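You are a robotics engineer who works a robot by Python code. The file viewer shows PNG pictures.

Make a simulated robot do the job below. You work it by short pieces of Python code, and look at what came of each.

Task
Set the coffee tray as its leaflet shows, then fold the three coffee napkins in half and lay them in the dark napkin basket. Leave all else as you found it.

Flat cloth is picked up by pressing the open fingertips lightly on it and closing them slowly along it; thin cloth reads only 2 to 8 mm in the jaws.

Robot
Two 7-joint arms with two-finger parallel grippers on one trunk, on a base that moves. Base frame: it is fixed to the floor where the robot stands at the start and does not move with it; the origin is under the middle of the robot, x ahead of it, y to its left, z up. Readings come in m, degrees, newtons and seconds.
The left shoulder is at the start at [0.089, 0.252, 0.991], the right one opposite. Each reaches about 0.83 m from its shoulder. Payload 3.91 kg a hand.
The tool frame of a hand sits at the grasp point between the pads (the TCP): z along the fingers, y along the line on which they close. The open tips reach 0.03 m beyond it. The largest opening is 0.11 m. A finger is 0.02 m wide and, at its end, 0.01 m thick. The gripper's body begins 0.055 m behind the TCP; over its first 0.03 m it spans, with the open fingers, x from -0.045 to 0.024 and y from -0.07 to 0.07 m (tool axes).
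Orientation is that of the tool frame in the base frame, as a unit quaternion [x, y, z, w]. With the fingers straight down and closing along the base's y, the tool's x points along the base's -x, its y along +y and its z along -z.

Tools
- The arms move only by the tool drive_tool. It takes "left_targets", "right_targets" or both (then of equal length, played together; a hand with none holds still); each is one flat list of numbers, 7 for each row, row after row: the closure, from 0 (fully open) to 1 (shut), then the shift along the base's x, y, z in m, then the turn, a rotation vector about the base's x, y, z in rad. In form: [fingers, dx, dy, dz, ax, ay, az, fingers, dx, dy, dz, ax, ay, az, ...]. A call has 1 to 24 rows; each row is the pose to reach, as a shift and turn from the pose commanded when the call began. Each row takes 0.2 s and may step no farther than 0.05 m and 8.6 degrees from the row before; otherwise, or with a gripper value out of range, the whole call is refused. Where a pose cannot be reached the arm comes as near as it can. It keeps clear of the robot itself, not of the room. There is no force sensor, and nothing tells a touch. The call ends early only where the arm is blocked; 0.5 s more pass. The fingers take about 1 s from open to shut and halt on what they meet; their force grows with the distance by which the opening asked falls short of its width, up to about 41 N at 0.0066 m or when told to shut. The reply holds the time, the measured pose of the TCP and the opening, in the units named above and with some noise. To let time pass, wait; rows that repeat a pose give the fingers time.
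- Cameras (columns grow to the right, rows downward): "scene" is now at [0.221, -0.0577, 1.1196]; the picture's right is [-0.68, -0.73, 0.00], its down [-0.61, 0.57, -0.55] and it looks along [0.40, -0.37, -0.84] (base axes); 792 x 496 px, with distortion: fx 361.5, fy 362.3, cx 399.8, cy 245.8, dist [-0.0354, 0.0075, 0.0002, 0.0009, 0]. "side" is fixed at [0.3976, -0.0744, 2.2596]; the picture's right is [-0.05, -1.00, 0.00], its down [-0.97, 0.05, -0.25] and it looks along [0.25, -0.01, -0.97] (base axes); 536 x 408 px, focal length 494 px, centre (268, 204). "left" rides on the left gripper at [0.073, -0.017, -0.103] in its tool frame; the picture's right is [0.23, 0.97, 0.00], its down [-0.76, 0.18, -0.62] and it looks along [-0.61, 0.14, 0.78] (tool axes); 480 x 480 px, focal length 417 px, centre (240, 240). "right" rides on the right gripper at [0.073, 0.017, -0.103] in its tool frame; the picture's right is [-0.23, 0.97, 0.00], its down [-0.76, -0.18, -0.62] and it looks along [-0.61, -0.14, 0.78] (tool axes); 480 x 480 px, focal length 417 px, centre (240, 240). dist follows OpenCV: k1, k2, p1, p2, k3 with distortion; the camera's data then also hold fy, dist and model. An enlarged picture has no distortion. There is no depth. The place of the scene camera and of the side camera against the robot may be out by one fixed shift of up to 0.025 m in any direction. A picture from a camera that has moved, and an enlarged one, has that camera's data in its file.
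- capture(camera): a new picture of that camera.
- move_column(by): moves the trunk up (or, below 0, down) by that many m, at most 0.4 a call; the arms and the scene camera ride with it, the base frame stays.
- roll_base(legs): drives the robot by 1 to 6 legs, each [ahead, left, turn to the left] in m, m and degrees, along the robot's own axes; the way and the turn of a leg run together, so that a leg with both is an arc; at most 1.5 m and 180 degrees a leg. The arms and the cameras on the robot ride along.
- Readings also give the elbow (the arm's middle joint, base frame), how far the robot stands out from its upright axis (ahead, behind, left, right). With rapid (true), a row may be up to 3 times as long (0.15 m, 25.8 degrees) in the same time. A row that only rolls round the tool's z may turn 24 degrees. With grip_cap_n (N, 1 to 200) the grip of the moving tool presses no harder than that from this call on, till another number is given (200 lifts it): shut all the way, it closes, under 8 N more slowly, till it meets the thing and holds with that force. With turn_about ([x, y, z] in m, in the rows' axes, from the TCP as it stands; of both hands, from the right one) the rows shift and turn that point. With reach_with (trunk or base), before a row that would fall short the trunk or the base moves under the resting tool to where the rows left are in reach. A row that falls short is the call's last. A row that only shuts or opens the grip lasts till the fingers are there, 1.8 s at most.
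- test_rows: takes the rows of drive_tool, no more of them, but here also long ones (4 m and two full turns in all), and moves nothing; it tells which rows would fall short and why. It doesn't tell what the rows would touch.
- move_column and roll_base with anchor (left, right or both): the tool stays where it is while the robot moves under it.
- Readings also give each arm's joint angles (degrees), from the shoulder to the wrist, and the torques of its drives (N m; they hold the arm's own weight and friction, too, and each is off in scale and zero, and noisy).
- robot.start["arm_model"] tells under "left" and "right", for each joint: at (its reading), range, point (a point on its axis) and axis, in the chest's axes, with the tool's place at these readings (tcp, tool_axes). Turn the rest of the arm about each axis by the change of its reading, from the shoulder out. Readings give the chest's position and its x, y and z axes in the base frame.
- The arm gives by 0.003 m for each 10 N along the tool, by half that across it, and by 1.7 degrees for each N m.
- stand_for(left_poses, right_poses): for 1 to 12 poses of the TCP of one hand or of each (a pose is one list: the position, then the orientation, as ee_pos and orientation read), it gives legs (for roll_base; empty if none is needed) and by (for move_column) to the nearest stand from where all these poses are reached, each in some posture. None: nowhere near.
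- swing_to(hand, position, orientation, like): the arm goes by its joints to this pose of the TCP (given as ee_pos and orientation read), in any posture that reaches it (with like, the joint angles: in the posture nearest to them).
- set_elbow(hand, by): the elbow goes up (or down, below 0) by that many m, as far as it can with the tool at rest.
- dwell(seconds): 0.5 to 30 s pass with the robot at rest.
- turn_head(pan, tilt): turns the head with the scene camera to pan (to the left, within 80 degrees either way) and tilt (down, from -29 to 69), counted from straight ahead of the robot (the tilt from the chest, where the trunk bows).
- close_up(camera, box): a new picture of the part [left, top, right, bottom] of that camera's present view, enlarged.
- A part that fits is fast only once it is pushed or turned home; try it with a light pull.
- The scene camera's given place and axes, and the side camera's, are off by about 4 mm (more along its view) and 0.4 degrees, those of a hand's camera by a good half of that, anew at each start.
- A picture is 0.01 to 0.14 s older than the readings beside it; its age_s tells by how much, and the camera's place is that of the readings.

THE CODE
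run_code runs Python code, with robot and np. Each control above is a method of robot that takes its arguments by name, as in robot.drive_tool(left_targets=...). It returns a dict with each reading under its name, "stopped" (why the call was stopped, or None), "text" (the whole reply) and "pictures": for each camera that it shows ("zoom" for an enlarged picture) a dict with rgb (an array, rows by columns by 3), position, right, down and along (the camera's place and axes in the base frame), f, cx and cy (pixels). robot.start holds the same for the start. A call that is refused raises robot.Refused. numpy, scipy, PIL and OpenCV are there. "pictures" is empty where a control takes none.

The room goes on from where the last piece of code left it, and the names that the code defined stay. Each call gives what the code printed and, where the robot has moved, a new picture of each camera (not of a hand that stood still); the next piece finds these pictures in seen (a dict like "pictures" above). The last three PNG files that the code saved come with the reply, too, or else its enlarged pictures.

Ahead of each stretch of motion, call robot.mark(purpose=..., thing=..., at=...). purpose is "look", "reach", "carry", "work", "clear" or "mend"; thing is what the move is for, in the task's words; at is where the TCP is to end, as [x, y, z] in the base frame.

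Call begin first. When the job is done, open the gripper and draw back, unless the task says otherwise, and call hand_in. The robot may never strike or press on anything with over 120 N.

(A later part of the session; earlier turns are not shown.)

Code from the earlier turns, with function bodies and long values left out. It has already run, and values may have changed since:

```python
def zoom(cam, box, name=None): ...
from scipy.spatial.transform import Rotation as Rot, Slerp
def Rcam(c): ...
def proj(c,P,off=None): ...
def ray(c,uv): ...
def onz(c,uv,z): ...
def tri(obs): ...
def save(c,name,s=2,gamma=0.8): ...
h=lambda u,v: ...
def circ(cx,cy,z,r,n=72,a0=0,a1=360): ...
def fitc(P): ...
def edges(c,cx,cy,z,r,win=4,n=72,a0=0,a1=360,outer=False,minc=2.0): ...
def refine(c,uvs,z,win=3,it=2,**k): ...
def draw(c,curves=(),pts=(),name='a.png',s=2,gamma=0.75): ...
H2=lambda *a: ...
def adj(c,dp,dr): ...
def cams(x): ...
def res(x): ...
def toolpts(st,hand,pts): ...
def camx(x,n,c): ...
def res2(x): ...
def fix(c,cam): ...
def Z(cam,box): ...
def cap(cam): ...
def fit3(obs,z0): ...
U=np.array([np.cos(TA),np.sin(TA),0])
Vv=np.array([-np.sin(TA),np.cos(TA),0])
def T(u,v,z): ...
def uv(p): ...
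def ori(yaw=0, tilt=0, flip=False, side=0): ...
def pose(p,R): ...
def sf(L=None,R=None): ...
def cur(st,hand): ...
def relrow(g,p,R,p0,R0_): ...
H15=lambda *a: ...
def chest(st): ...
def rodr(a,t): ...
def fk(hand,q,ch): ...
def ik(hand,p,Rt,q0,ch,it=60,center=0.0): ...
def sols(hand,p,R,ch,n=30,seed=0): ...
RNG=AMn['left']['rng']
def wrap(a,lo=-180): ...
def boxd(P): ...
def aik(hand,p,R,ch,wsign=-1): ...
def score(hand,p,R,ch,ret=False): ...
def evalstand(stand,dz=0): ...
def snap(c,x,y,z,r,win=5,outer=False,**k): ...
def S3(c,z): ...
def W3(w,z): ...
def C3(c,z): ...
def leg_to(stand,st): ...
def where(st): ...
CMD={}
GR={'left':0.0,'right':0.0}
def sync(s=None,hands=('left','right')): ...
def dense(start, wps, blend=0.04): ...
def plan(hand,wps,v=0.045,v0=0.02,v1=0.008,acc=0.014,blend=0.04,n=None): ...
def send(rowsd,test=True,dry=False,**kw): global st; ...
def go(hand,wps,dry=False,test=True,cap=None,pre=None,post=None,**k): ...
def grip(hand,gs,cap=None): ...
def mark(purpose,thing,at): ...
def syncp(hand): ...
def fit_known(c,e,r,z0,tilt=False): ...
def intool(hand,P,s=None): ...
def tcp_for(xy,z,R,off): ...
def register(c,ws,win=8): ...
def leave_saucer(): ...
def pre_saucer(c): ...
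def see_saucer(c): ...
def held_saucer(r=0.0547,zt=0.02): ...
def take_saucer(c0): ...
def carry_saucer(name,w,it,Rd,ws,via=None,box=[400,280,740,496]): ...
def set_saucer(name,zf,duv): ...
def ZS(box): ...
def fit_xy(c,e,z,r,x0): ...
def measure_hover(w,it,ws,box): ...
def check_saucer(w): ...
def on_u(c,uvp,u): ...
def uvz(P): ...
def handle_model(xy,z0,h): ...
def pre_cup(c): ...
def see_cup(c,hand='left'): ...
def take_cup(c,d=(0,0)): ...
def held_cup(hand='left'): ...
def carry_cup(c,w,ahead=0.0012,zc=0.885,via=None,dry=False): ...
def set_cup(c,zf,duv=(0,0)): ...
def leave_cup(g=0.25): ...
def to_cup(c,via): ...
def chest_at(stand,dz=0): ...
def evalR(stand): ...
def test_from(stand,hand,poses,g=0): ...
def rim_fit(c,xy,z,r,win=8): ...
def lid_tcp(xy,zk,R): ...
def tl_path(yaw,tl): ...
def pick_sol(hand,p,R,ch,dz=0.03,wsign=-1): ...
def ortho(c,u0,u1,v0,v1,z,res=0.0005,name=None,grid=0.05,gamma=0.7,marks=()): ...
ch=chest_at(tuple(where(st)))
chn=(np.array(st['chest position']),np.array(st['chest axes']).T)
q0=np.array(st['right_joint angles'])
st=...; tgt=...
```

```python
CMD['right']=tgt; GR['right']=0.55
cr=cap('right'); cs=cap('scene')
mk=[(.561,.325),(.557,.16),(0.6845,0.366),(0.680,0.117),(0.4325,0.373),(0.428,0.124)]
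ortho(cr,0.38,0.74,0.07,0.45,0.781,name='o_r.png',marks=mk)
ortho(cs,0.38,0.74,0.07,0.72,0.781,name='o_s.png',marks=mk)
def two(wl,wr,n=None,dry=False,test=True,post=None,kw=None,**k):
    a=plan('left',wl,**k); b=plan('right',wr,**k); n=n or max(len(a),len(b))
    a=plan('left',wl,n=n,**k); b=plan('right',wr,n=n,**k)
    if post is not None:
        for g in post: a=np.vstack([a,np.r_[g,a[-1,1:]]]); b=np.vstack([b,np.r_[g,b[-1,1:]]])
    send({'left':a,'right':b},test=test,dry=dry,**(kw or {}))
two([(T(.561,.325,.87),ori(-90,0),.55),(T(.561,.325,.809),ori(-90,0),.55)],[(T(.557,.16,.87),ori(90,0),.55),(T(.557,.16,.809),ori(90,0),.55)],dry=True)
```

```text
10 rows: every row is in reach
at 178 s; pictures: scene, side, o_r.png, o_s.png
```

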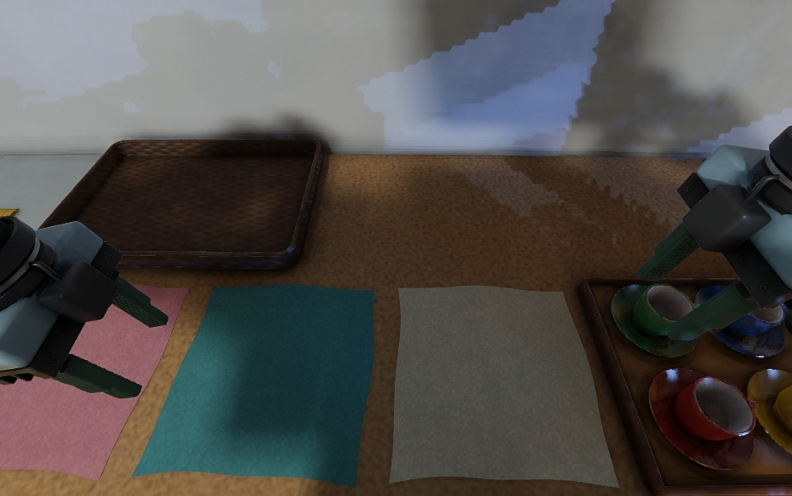

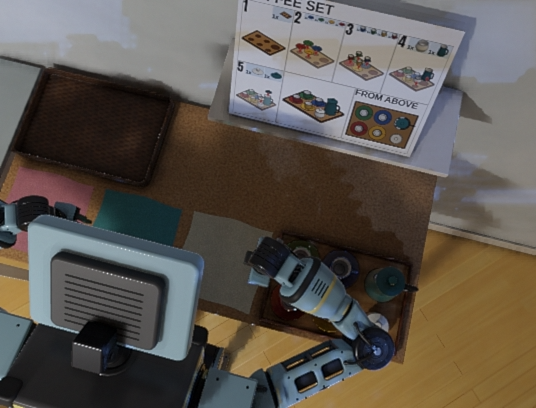

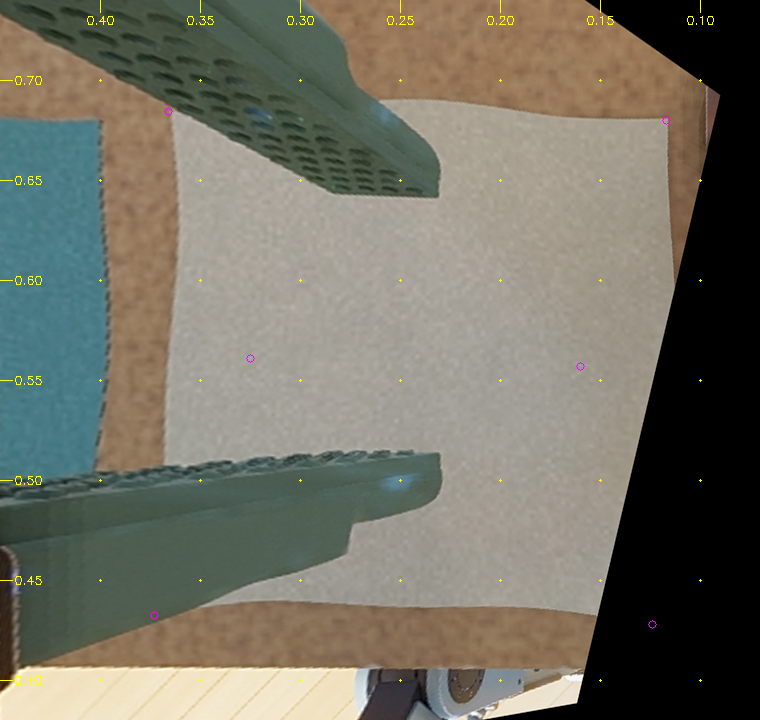

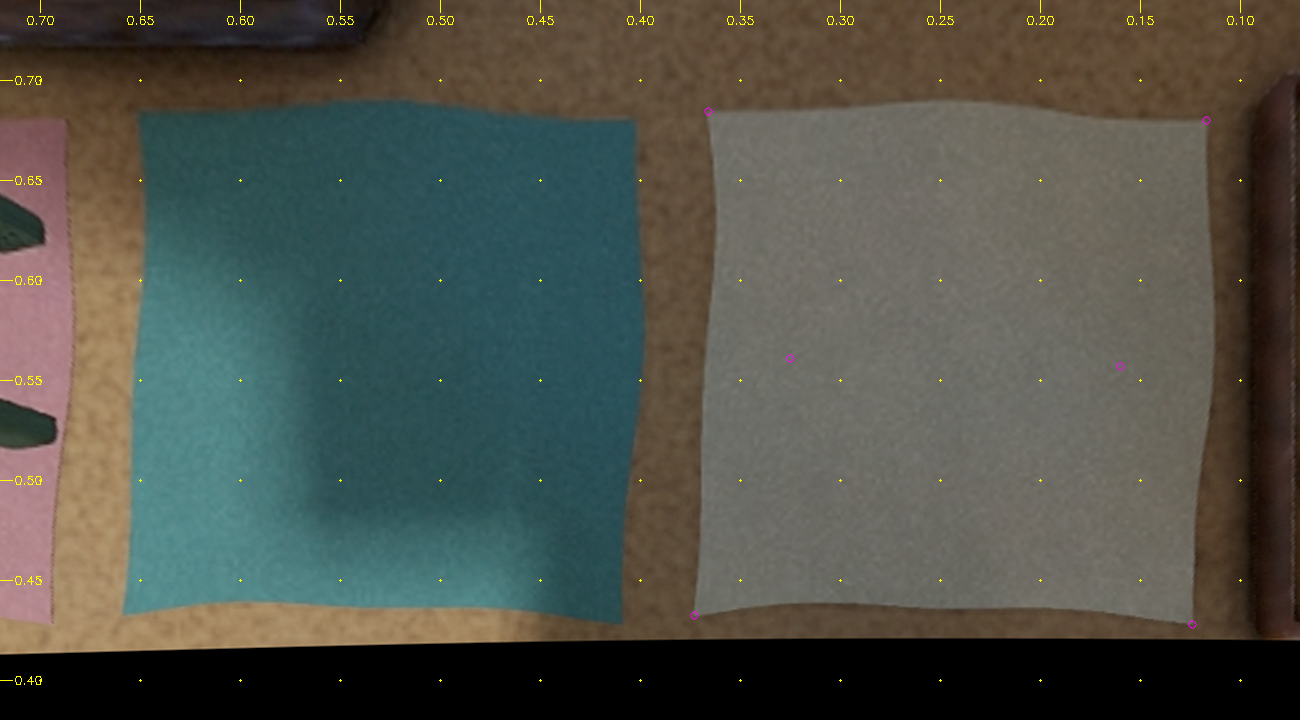

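```python
mark('reach','beige coffee napkin',T(.561,.325,.8085))
YO=-1.4
two([(T(.561,.325,.875),ori(-90+YO,0),.55),(T(.561,.325,.8085),ori(-90+YO,0),.55)],[(T(.557,.16,.875),ori(90+YO,0),.55),(T(.557,.16,.8085),ori(90+YO,0),.55)],v=0.04,v0=0.015,v1=0.003,acc=0.008)
print(st['left_joint torques'],st['right_joint torques'])
```

```text
left 13 rows t 181.4 uvz [0.5598 0.326  0.8122] err mm [-0.8  1.3  3.7] deg 0.2 w 0.0492 q [103, 11, -92, 104, 74, -89, 2] elbow [0.55 0.64 1.01]
right 13 rows t 181.4 uvz [0.5571 0.1605 0.812 ] err mm [0.3 0.5 3.5] deg 0.0 w 0.0499 q [91, 48, -77, 125, 69, -93, -14] elbow [ 0.45 -0.13  0.99]
[16.08, -1.53, 7.93, 1.49, 0.38, -0.17, -0.27] [11.68, 2.1, 6.23, 1.97, -0.38, 0.1, -0.07]
at 181 s; pictures: scene, right, left, side
```

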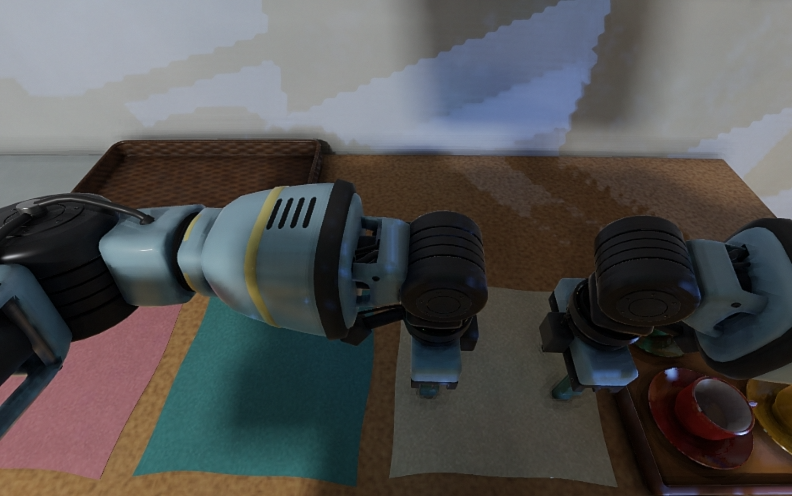

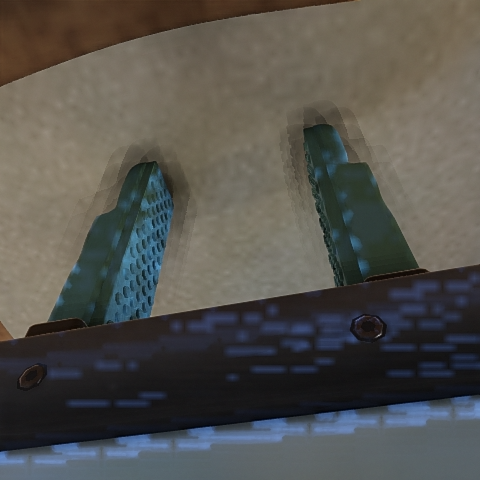

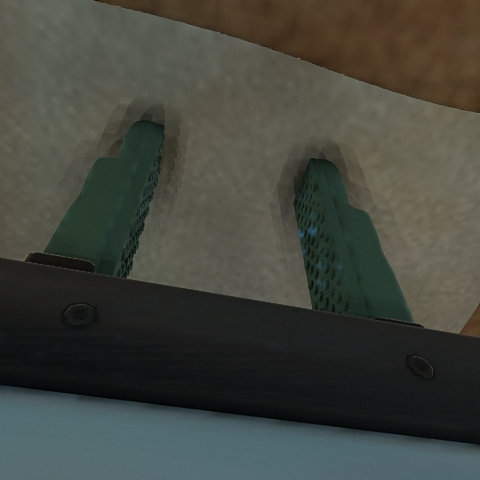

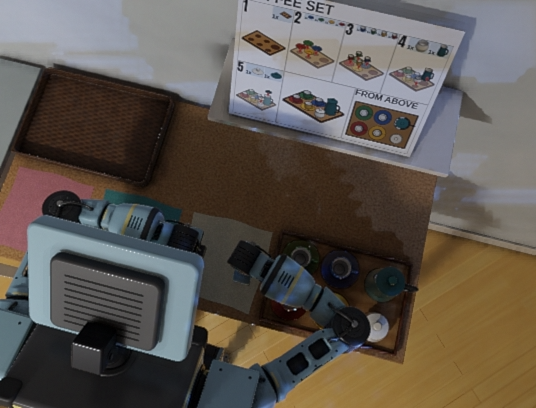

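```python
mark('work','beige coffee napkin',T(.561,.325,.812))
gs=np.linspace(.55,1,9)[1:]
rows=np.array([[g,0,0,0.001,0,0,0] for g in gs])
send({'left':rows,'right':rows},test=False,grip_cap_n=200)
```

```text
left 8 rows t 185.1 uvz [0.5594 0.3257 0.8122] err mm [-1.3  1.2  2.7] deg 0.3 w 0.002 q [103, 10, -92, 104, 73, -90, 2] elbow [0.55 0.63 1.01]
right 8 rows t 185.1 uvz [0.5574 0.1604 0.812 ] err mm [0.6 0.3 2.5] deg 0.4 w 0.0019 q [90, 48, -77, 125, 69, -93, -14] elbow [ 0.45 -0.13  0.99]
at 185 s; pictures: scene, right, left, side
```

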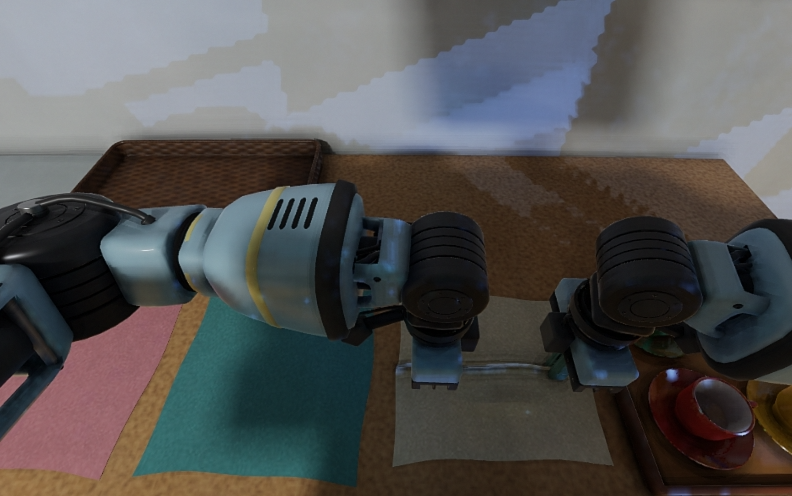

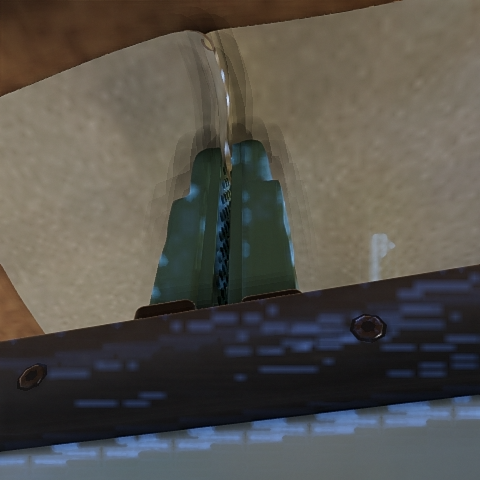

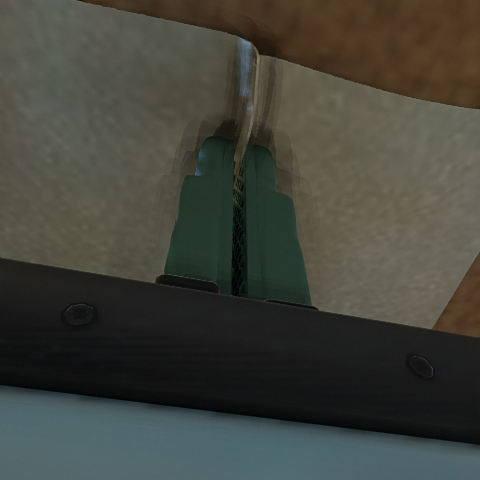

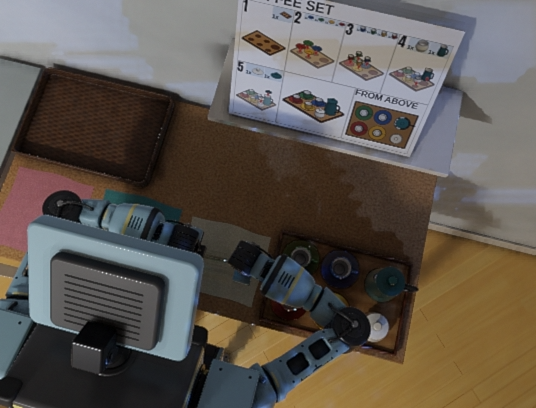

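```python
cs=Z('scene',[370,270,650,490])
ortho(cs,0.40,0.72,0.08,0.42,0.781,name='o_s.png',marks=mk)
zr=Z('right',[140,0,320,180]); save(zr,'zr.png',1,0.7)
def hp(u,v,z,lean=0,tilt=0,sep=0.165,yaw=0):
    # both hands' poses for a fold centred at (u,v) with the finger TIPS at height z; lean: fingers point away from the robot
    out={}
    Ry=Rot.from_euler('z',np.radians(yaw)); ax=Ry.apply(Vv)
    RL=Rot.from_rotvec(-np.radians(lean)*ax)
    for hd,sg in (('left',1),('right',-1)):
        R=RL*ori(-90*sg+yaw,tilt); tip=T(u,v,z)+sg*sep/2*ax
        out[hd]=(tip-R.apply([0,0,0.03]),R)
    return out
h=hp(.9,.7,.9,30); print([ (uvz(h[k][0]).round(3), (h[k][1].apply([0,0,1])@U).round(2)) for k in h])
for stand in [(0.1625,0.70,0),(0.2,0.70,0),(0.23,0.70,0)]:
    c_=chest_at(stand); print(stand)
    for nm,a in [('beige lifted',(.56+stand[0]-.1625,.2425+.347,.95,15)),('teal',(.559,.5275,.78,0)),('teal up',(.559,.5275,.92,0)),('pink',(.559,.8125,.78,0)),('pink up',(.559,.8125,.92,0)),('over',(.80,.72,.95,25)),('far',(.96,.72,.90,30)),('far2',(.99,.72,.90,30)),('end',(.87,.72,.79,30))]:
        h=hp(*a); print('  ',nm,[round(float(score(k,*h[k],c_)),1) for k in h])
```

```text
[(array([0.885, 0.782, 0.926]), np.float64(0.5)), (array([0.885, 0.618, 0.926]), np.float64(0.5))]
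(0.1625, 0.7, 0)
   beige lifted [20.0, 5.2]
   teal [11.8, 17.6]
   teal up [6.9, 14.5]
   pink [18.6, 24.8]
   pink up [15.5, 21.2]
   over [38.1, 34.4]
   far [8.6, -50.0]
   far2 [-50.0, -50.0]
   end [35.8, 27.5]
(0.2, 0.7, 0)
   beige lifted [20.0, 5.2]
   teal [11.9, 10.2]
   teal up [6.2, 6.9]
   pink [11.3, 24.8]
   pink up [7.9, 20.5]
   over [36.9, 37.2]
   far [25.3, 15.4]
   far2 [13.6, -0.8]
   end [41.1, 33.7]
(0.23, 0.7, 0)
   beige lifted [20.0, 5.2]
   teal [11.2, 4.6]
   teal up [4.7, 1.0]
   pink [5.7, 24.0]
   pink up [2.1, 19.0]
   over [36.1, 36.4]
   far [32.9, 23.7]
   far2 [25.3, 15.4]
   end [43.8, 37.0]
at 185 s; pictures: o_s.png, zr.png
```

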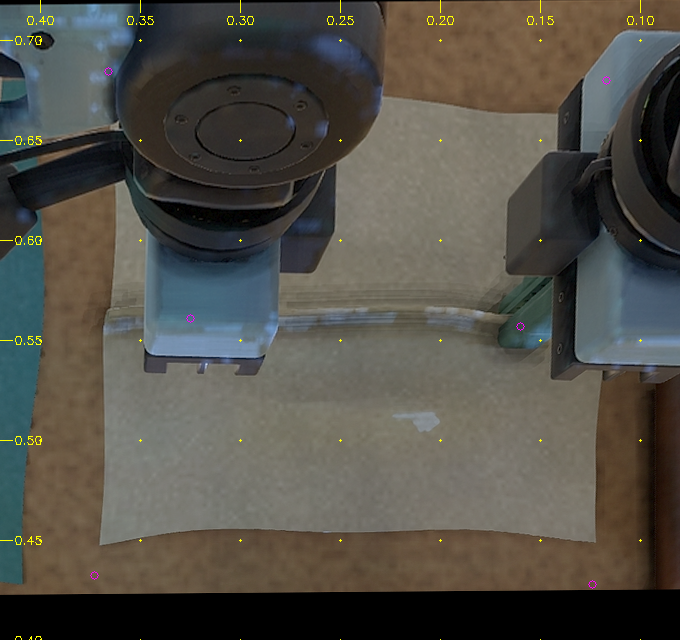

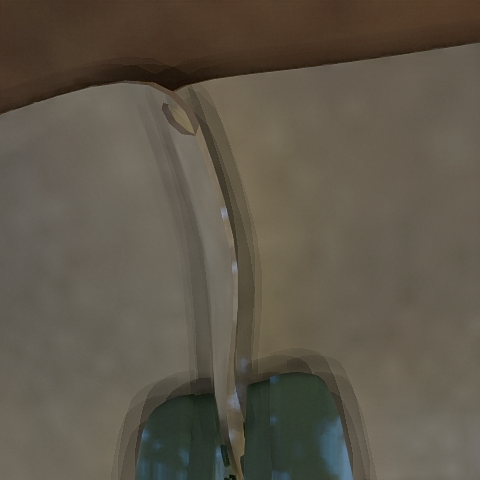

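```python
def evalstand(stand,dz=0,vs=(0.68,0.725,0.77),pr=False):
    c_=chest_at(stand,dz); res={}
    L=[('teal',(.559,.5275,.78,0)),('teal up',(.58,.5275,.90,8)),('pink',(.559,.8125,.78,0)),('pink up',(.58,.8125,.90,8))]
    for i,(hem,v) in enumerate(zip((.98,.95,.92),vs)):
        L+=[('over%d'%i,(hem-.06,v,.94,30)),('far%d'%i,(hem,v,.89,35)),('end%d'%i,(hem-.107,v,.79,28))]
    for nm,a in L:
        h=hp(*a); res[nm]=[round(float(score(k,*h[k],c_)),1) for k in h]
    if pr: print(stand,dz,res)
    return min(min(r) for r in res.values())
for su in (0.18,0.19,0.2):
    for sv in (0.64,0.66,0.68):
        print(su,sv,[evalstand((su,sv,0),dz) for dz in (-0.06,-0.03,0,0.03,0.06)])
evalstand((0.19,0.66,0),0,pr=True); evalstand((0.195,0.67,0),0,pr=True)
```

```text
0.18 0.64 [-4.2, -4.3, -5.0, -50.0, -50.0]
0.18 0.66 [2.2, 2.2, 1.7, -2.0, -50.0]
0.18 0.68 [8.1, 8.1, 7.7, 6.6, -50.0]
0.19 0.64 [-1.4, -1.2, -1.6, -2.9, -50.0]
0.19 0.66 [4.7, 4.9, 4.6, 3.6, 0.6]
0.19 0.68 [6.2, 6.1, 6.7, 7.8, 7.8]
0.2 0.64 [1.0, 1.4, 1.2, 0.3, -1.5]
0.2 0.66 [4.2, 4.2, 4.7, 5.8, 4.9]
0.2 0.68 [4.2, 4.2, 4.7, 5.8, 7.5]
(0.19, 0.66, 0) 0 {'teal': [21.2, 12.6], 'teal up': [16.9, 7.1], 'pink': [12.2, 16.2], 'pink up': [6.7, 11.7], 'over0': [32.1, 22.8], 'far0': [20.9, 10.0], 'end0': [39.0, 30.9], 'over1': [44.1, 18.2], 'far1': [38.7, 8.8], 'end1': [44.0, 25.6], 'over2': [43.5, 11.8], 'far2': [51.0, 4.6], 'end2': [43.6, 18.9]}
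(0.195, 0.67, 0) 0 {'teal': [19.0, 11.5], 'teal up': [14.4, 5.9], 'pink': [11.4, 18.5], 'pink up': [5.8, 13.9], 'over0': [31.1, 26.2], 'far0': [20.3, 14.9], 'end0': [37.9, 33.6], 'over1': [42.8, 21.6], 'far1': [38.0, 13.1], 'end1': [43.8, 28.5], 'over2': [42.1, 15.1], 'far2': [51.6, 8.7], 'end2': [44.1, 21.9]}
at 185 s; pictures: none, as the robot has not moved
```

```python
def tw(seq,g=1.0):
    wl=[];wr=[]
    for s in seq:
        gg=s.pop('g',g) if isinstance(s,dict) else g
        h=hp(**s) if isinstance(s,dict) else hp(*s)
        wl.append((*h['left'],gg)); wr.append((*h['right'],gg))
    return wl,wr
seq=[dict(u=.559,v=.2425,z=.885,yaw=YO),dict(u=.63,v=.30,z=.948,lean=18)]
wl,wr=tw(seq)
mark('work','beige coffee napkin',wl[-1][0])
two(wl,wr,v=0.025,v0=0.008,v1=0.006,acc=0.005,blend=0.03)
```

```text
left 11 rows t 187.8 uvz [0.6204 0.3837 0.9781] err mm [0.  1.2 1.6] deg 0.4 w 0.002 q [120, 20, -81, 114, 76, -99, 2] elbow [0.55 0.69 1.11]
right 11 rows t 187.8 uvz [0.6201 0.2198 0.9758] err mm [ 0.1  2.3 -0.7] deg 0.3 w 0.0019 q [113, 36, -73, 124, 74, -102, -8] elbow [ 0.51 -0.08  1.08]
at 188 s; pictures: scene, right, left, side
```

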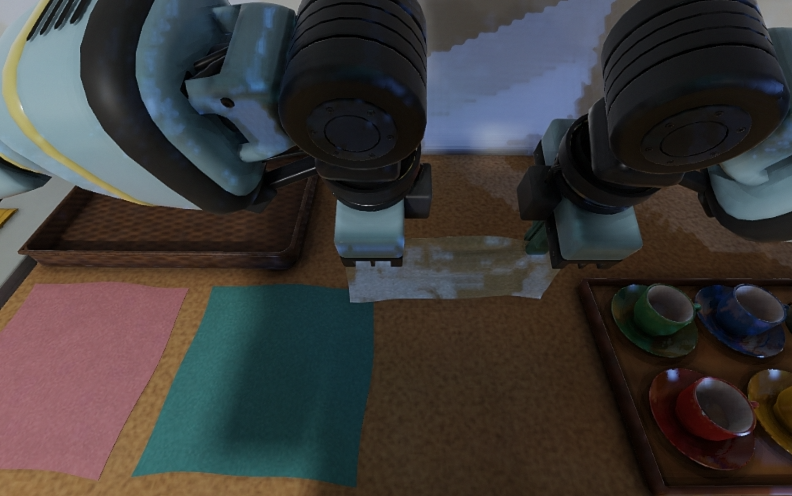

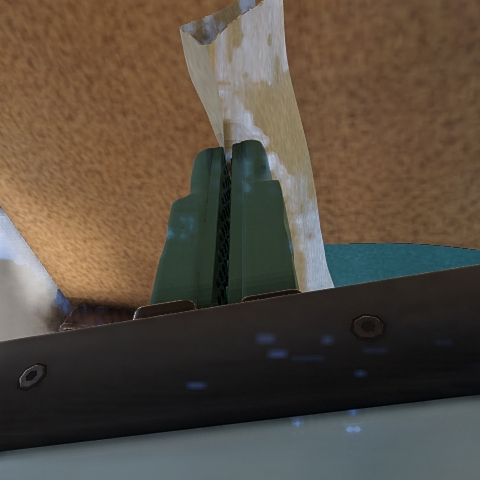

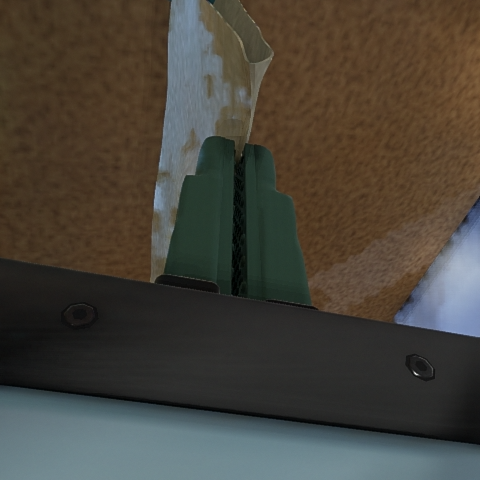

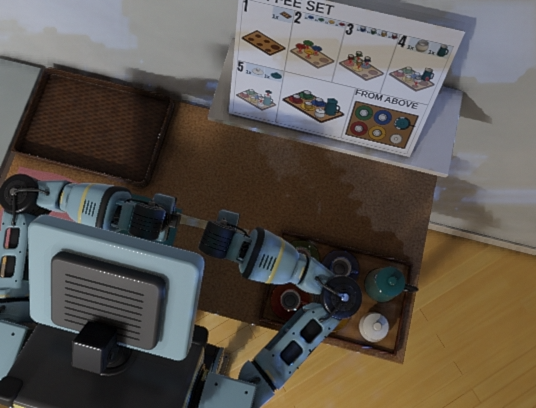

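```python
cs=Z('scene',[330,200,590,330]); save(cs,'zs.png',1.3,0.7)
c0=cap('scene')
def onu(c,px,u0):
    a=onz(c,px,0.78); b=onz(c,px,0.9); t=(u0-a@U)/((b-a)@U); return a+t*(b-a)
for px in [(350,302),(450,298),(541,298),(450,237)]:
    print(px,[uvz(onu(c0,px,u0)).round(3) for u0 in (0.62,0.63)])
cr=cap('right'); cl=cap('left'); save(cr,'zr.png',2,0.7); save(cl,'zl.png',2,0.7)
```

```text
(350, 302) [array([[0.62 , 0.427, 0.846]]), array([[0.63 , 0.429, 0.829]])]
(450, 298) [array([[0.62 , 0.301, 0.857]]), array([[0.63 , 0.298, 0.841]])]
(541, 298) [array([[0.62 , 0.188, 0.858]]), array([[0.63 , 0.181, 0.842]])]
(450, 237) [array([[0.62 , 0.313, 0.971]]), array([[0.63 , 0.311, 0.96 ]])]
at 189 s; pictures: zs.png, zr.png, zl.png
```

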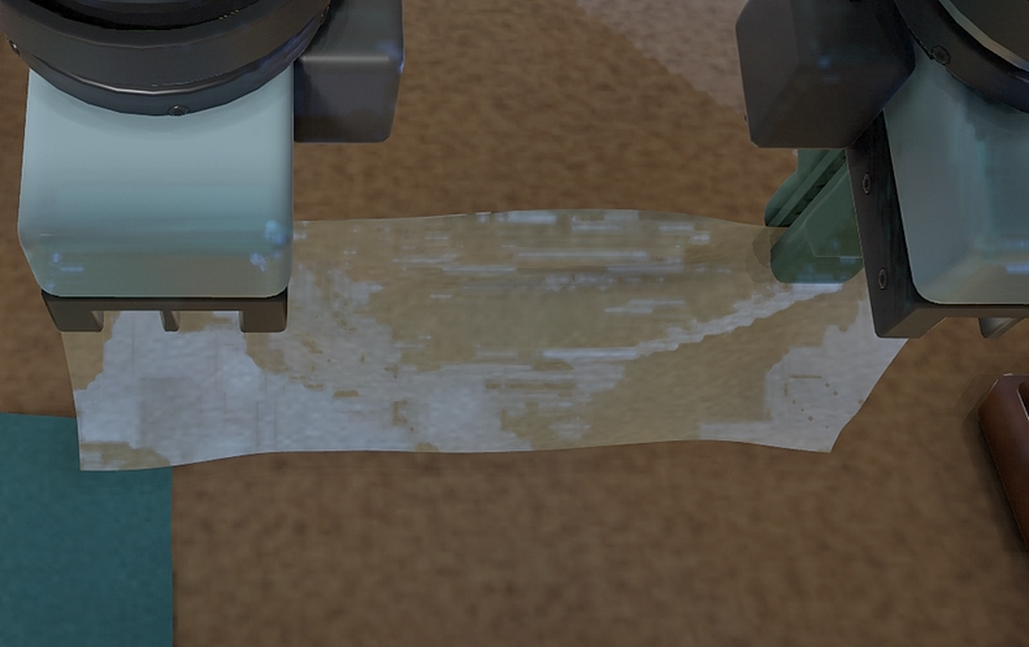

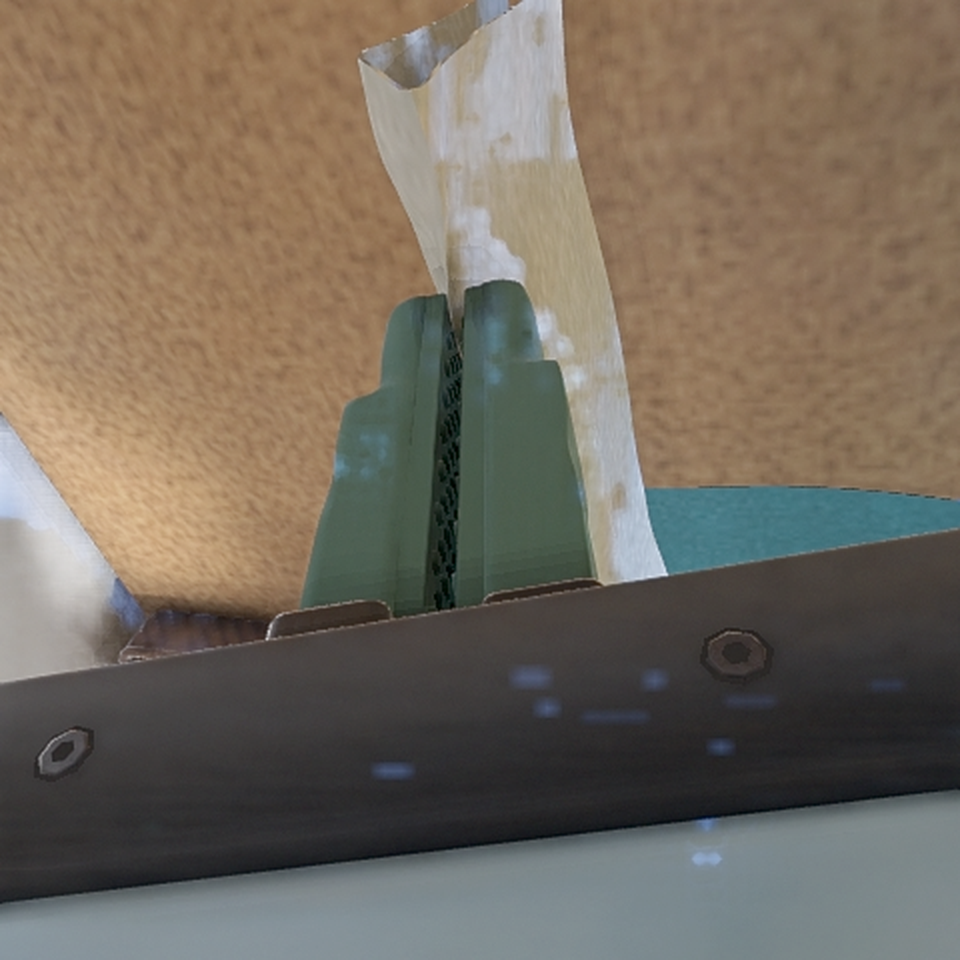

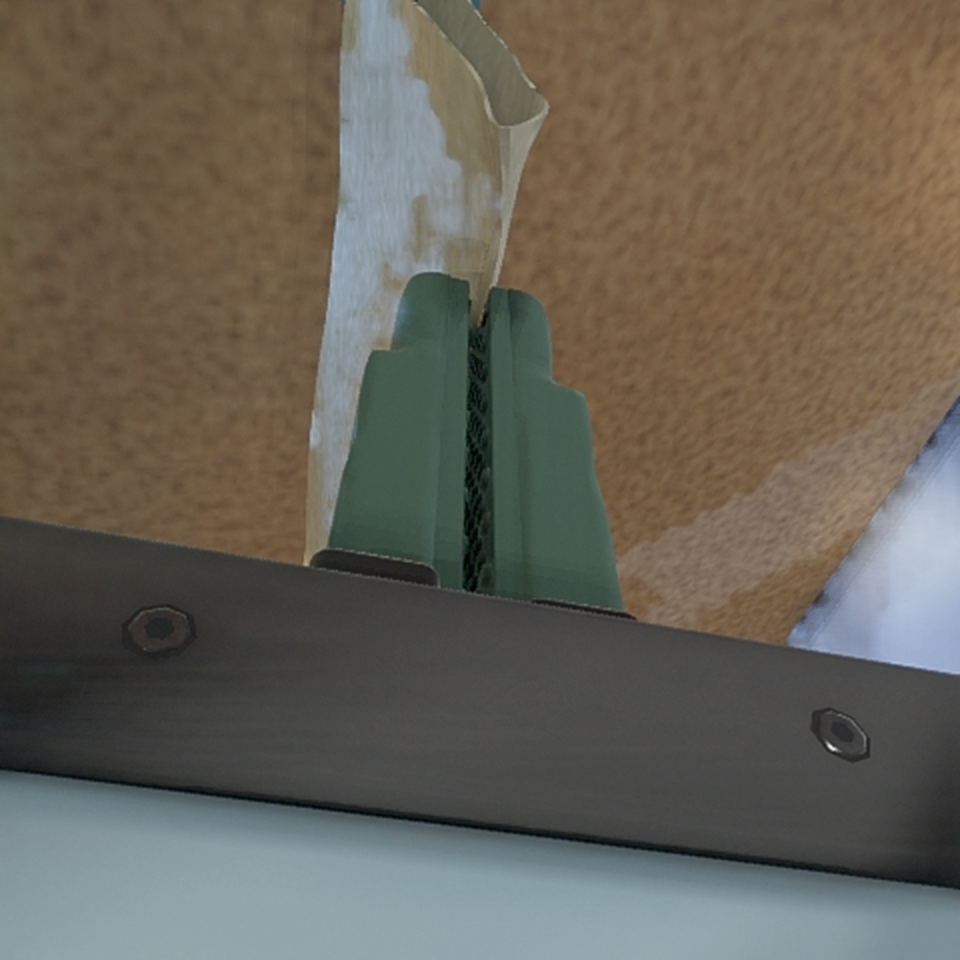

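```python
W0=where(st); leg=leg_to((0.19,0.665,0),st); print(leg)
mark('carry','beige coffee napkin',hp(.975,.68,.89,35)['left'][0])
x0,y0,h0=st['robot x, y, heading']
st=robot.roll_base(legs=[leg]); print(st['stopped'], st['time_s'], where(st))
x1,y1,h1=st['robot x, y, heading']
Rd=Rot.from_euler('z',h1-h0,degrees=True)
for hd in ('left','right'):
    p,R=CMD[hd]; CMD[hd]=(np.array([x1,y1,0])+Rd.apply(p-[x0,y0,0]),Rd*R)
    pm,Rm=cur(st,hd); print(hd,uvz(CMD[hd][0]).round(4),((pm-CMD[hd][0])*1000).round(1),np.degrees((Rm*CMD[hd][1].inv()).magnitude()).round(2),st[hd+'_gripper_width'],uvz(np.array(st[hd+'_elbow'])).round(2))
```

```text
[0.02736960138437705, 0.31224982959150754, 0.05000000000000007]
None 192.2 [0.1885 0.6545 0.05  ]
left [0.6467 0.6851 0.9765] [1.  4.9 0.4] 0.32 0.002 [0.58 0.99 1.11]
right [0.647  0.5201 0.9765] [ 2.6  3.8 -0.6] 0.3 0.0019 [0.54 0.23 1.08]
at 192 s; pictures: scene, right, left, side
```

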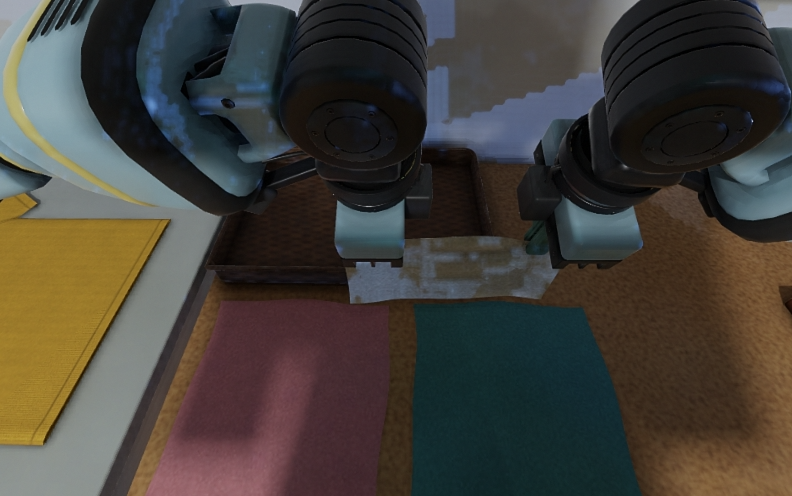

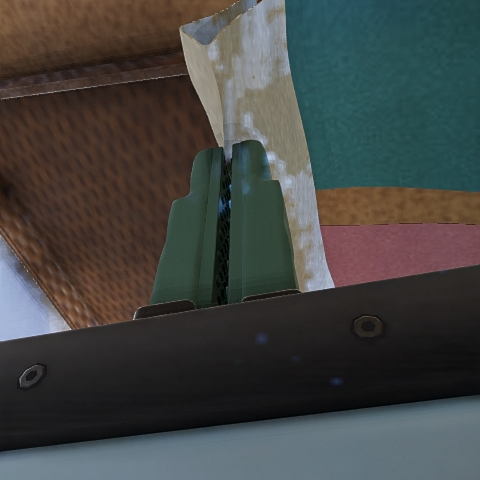

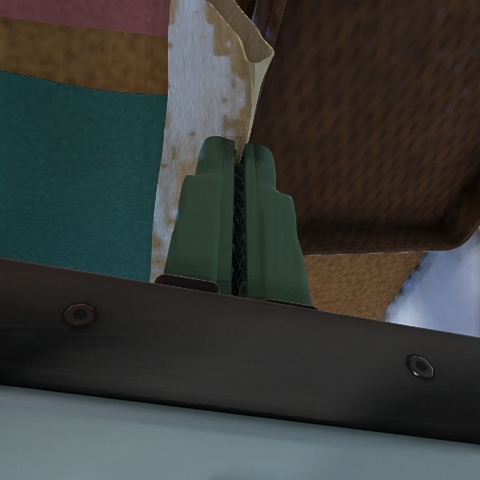

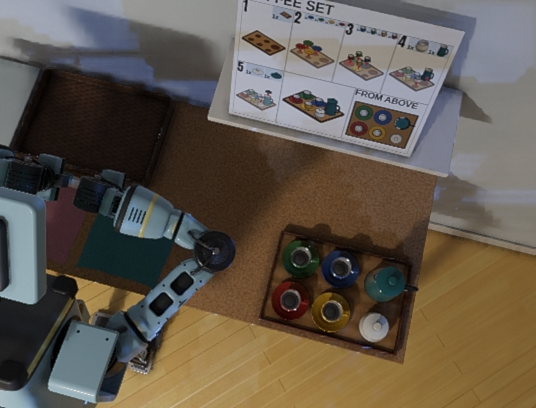

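```python
for hd in ('left','right'): CMD[hd]=(CMD[hd][0]+[0.0015,0.0035,0],CMD[hd][1])
cr=cap('right'); cl=cap('left'); cs=cap('scene')
ortho(cl,0.68,1.05,0.48,0.85,0.785,name='o_l.png',gamma=0.5); ortho(cr,0.68,1.05,0.48,0.85,0.785,name='o_r.png',gamma=0.5)
from scipy.ndimage import gaussian_filter as gf
def ncc(c1,c2,box,zs):
    out=[]
    for z in zs:
        a=ortho(c1,*box,z,res=0.001)[0].astype(float).sum(2); b=ortho(c2,*box,z,res=0.001)[0].astype(float).sum(2)
        a=gf(a,1)-gf(a,8); b=gf(b,1)-gf(b,8); out.append((a*b).sum()/np.sqrt((a*a).sum()*(b*b).sum()))
    return np.array(out)
zs=np.arange(0.770,0.806,0.002)
print(zs.round(3)); print(ncc(cl,cr,(0.76,0.86,0.57,0.66),zs).round(2))
```

```text
[0.77  0.772 0.774 0.776 0.778 0.78  0.782 0.784 0.786 0.788 0.79  0.792 0.794 0.796 0.798 0.8   0.802 0.804 0.806]
[-0.03 -0.03 -0.02  0.01  0.07  0.13  0.2   0.25  0.27  0.25  0.2   0.12  0.02 -0.08 -0.16 -0.2  -0.21 -0.2  -0.17]
at 192 s; pictures: o_l.png, o_r.png
```

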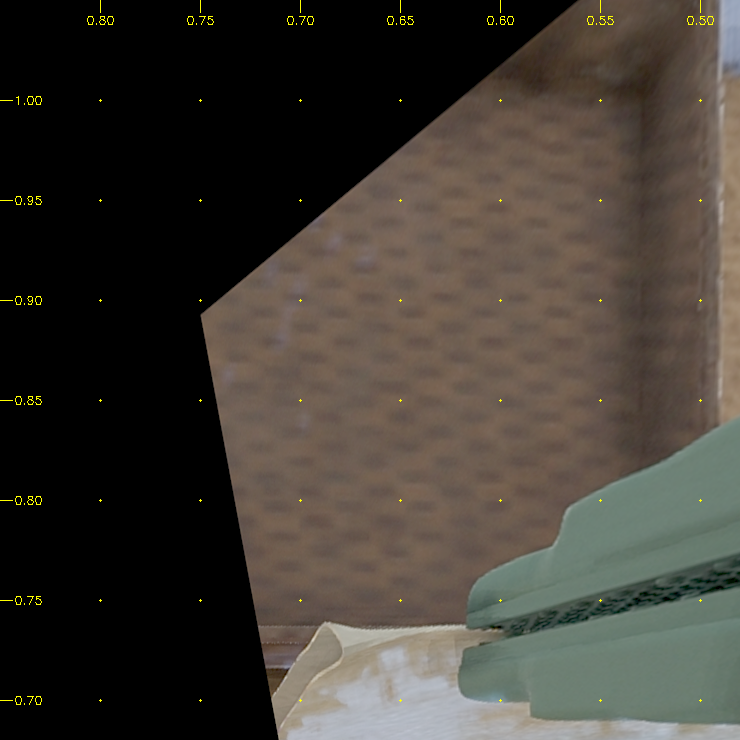

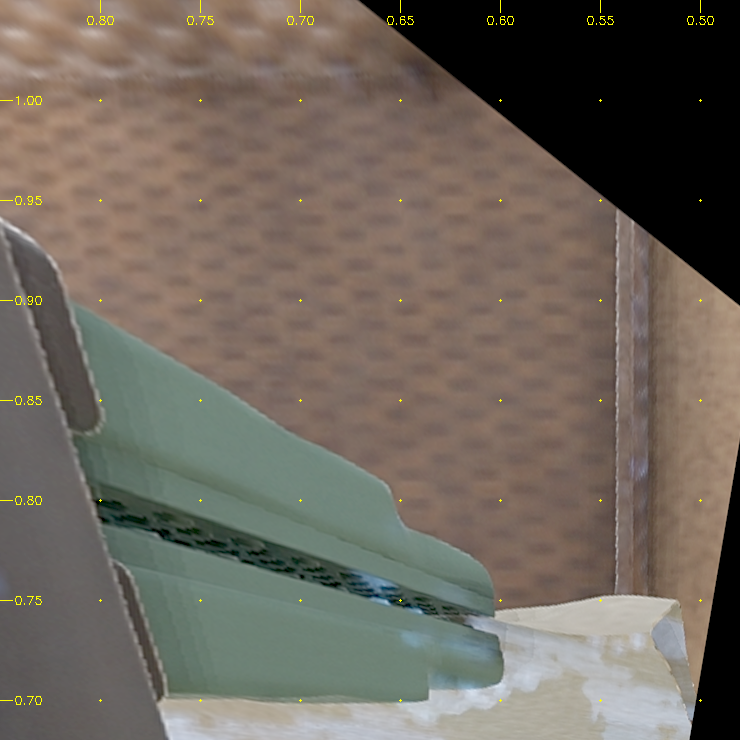

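```python
VA=0.68
wl,wr=tw([dict(u=.88,v=VA,z=.955,lean=32),dict(u=.978,v=VA,z=.908,lean=35)])
two(wl,wr,dry=True,v=0.032,v0=0.01,v1=0.006,acc=0.006,blend=0.06)
mark('carry','beige coffee napkin',hp(.866,VA,.797,33)['left'][0])
two(wl,wr,v=0.032,v0=0.01,v1=0.006,acc=0.006,blend=0.06)
```

```text
14 rows: every row is in reach
left 14 rows t 195.6 uvz [0.9616 0.7641 0.9332] err mm [1.3 1.3 0.6] deg 0.2 w 0.0021 q [115, 8, -83, 47, 60, -65, -47] elbow [0.59 0.93 1.08]
right 14 rows t 195.6 uvz [0.9619 0.5994 0.9315] err mm [ 1.6  1.5 -1.1] deg 0.6 w 0.0019 q [114, 0, -77, 37, 54, -66, -49] elbow [0.59 0.44 1.08]
at 196 s; pictures: scene, right, left, side
```

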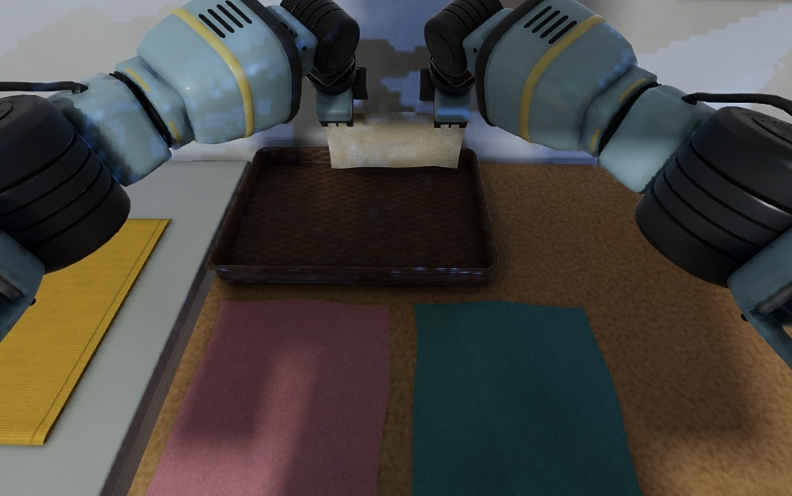

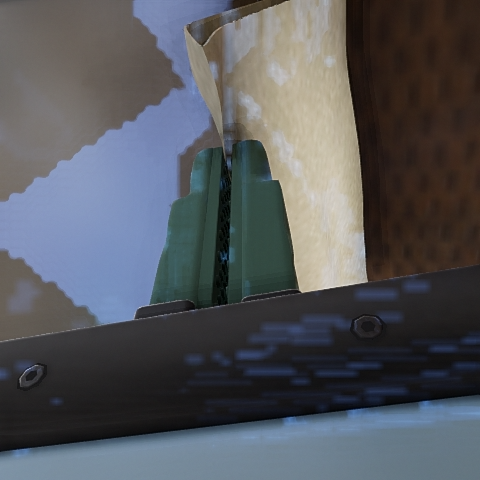

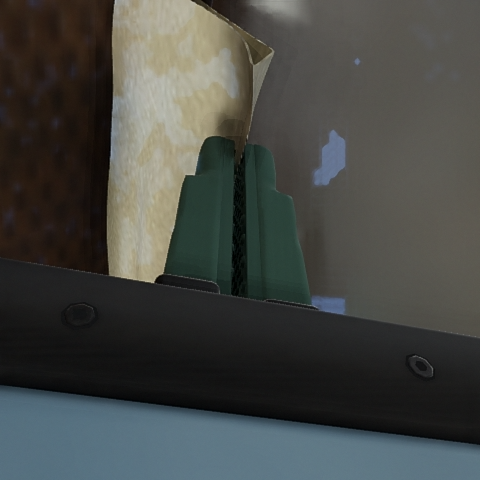

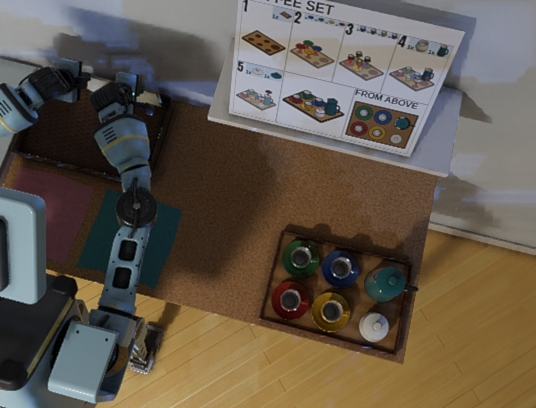

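```python
cs_nap=cap('scene')
def laypath(u0,v,zf=0.786,l0=35,l1=33):
    P=[(-.016,.104),(-.043,.082),(-.078,.050),(-.116,.011)]
    return [dict(u=u0+a,v=v,z=zf+b,lean=l0+(l1-l0)*(i+1)/4) for i,(a,b) in enumerate(P)]
wl,wr=tw(laypath(.978,VA))
mark('carry','beige coffee napkin',wl[-1][0])
two(wl,wr,v=0.016,v0=0.01,v1=0.005,acc=0.004,blend=0.02)
z=Z('scene',[240,120,520,290]); save(z,'zs.png',1.3,0.6)
```

```text
left 12 rows t 199.1 uvz [0.8462 0.7642 0.8226] err mm [1.  1.5 0.4] deg 0.4 w 0.0021 q [106, 23, -91, 82, 48, -68, -21] elbow [0.57 1.01 1.03]
right 12 rows t 199.1 uvz [0.8468 0.6009 0.8209] err mm [ 2.1  2.9 -1.3] deg 0.4 w 0.0019 q [102, 16, -85, 78, 43, -72, -23] elbow [0.57 0.34 1.01]
at 199 s; pictures: scene, right, left, side, zs.png
```

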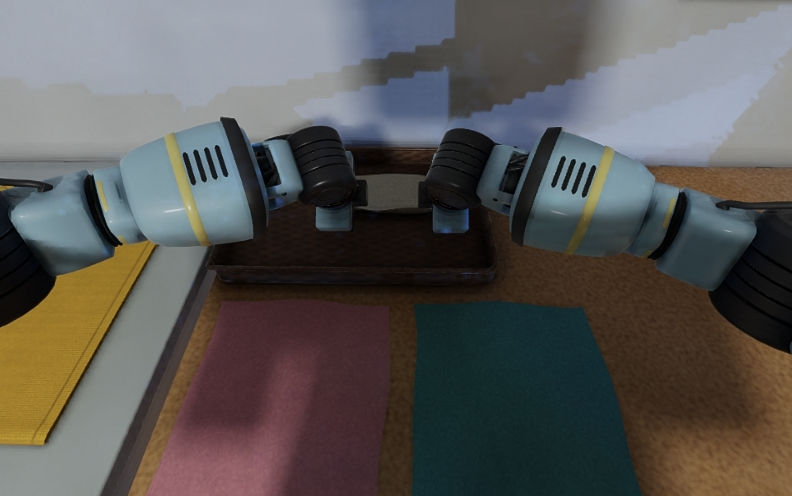

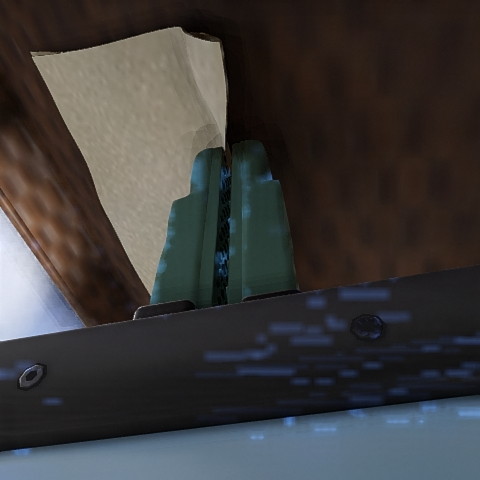

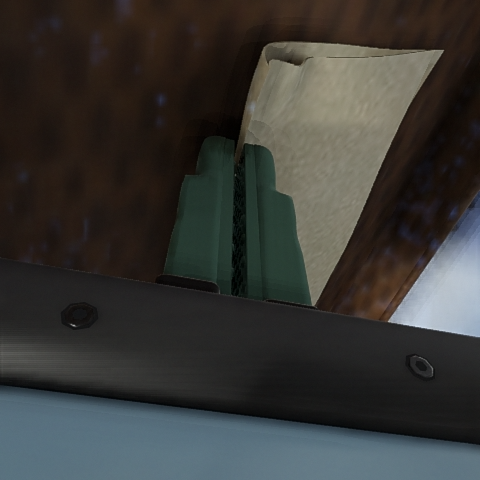

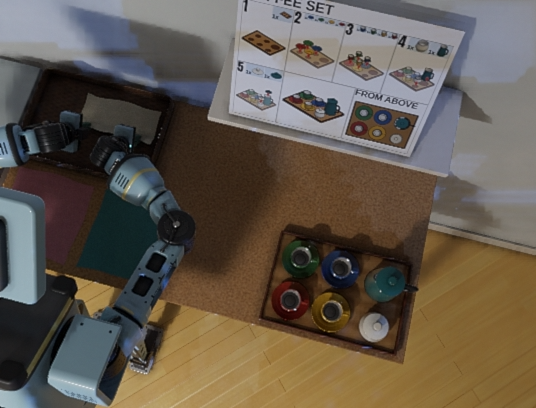

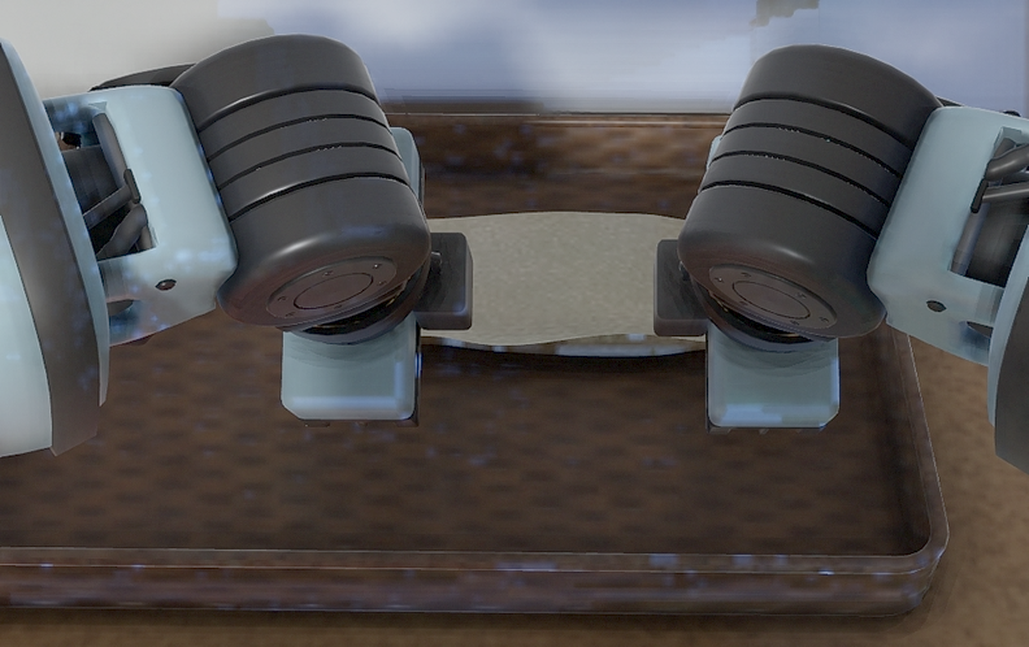

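```python
mk2=[(a,b+d) for d in (.285,.57) for a,b in mk]
ortho(cs_nap,0.40,0.74,0.37,0.99,0.781,name='o_s.png',marks=mk2,gamma=0.6)
cr=cap('right'); cl=cap('left')
ortho(cl,0.80,1.03,0.52,0.84,0.788,name='o_l.png',gamma=0.6); ortho(cr,0.80,1.03,0.52,0.84,0.788,name='o_r.png',gamma=0.6)
```

```text
at 199 s; pictures: o_s.png, o_l.png, o_r.png
```

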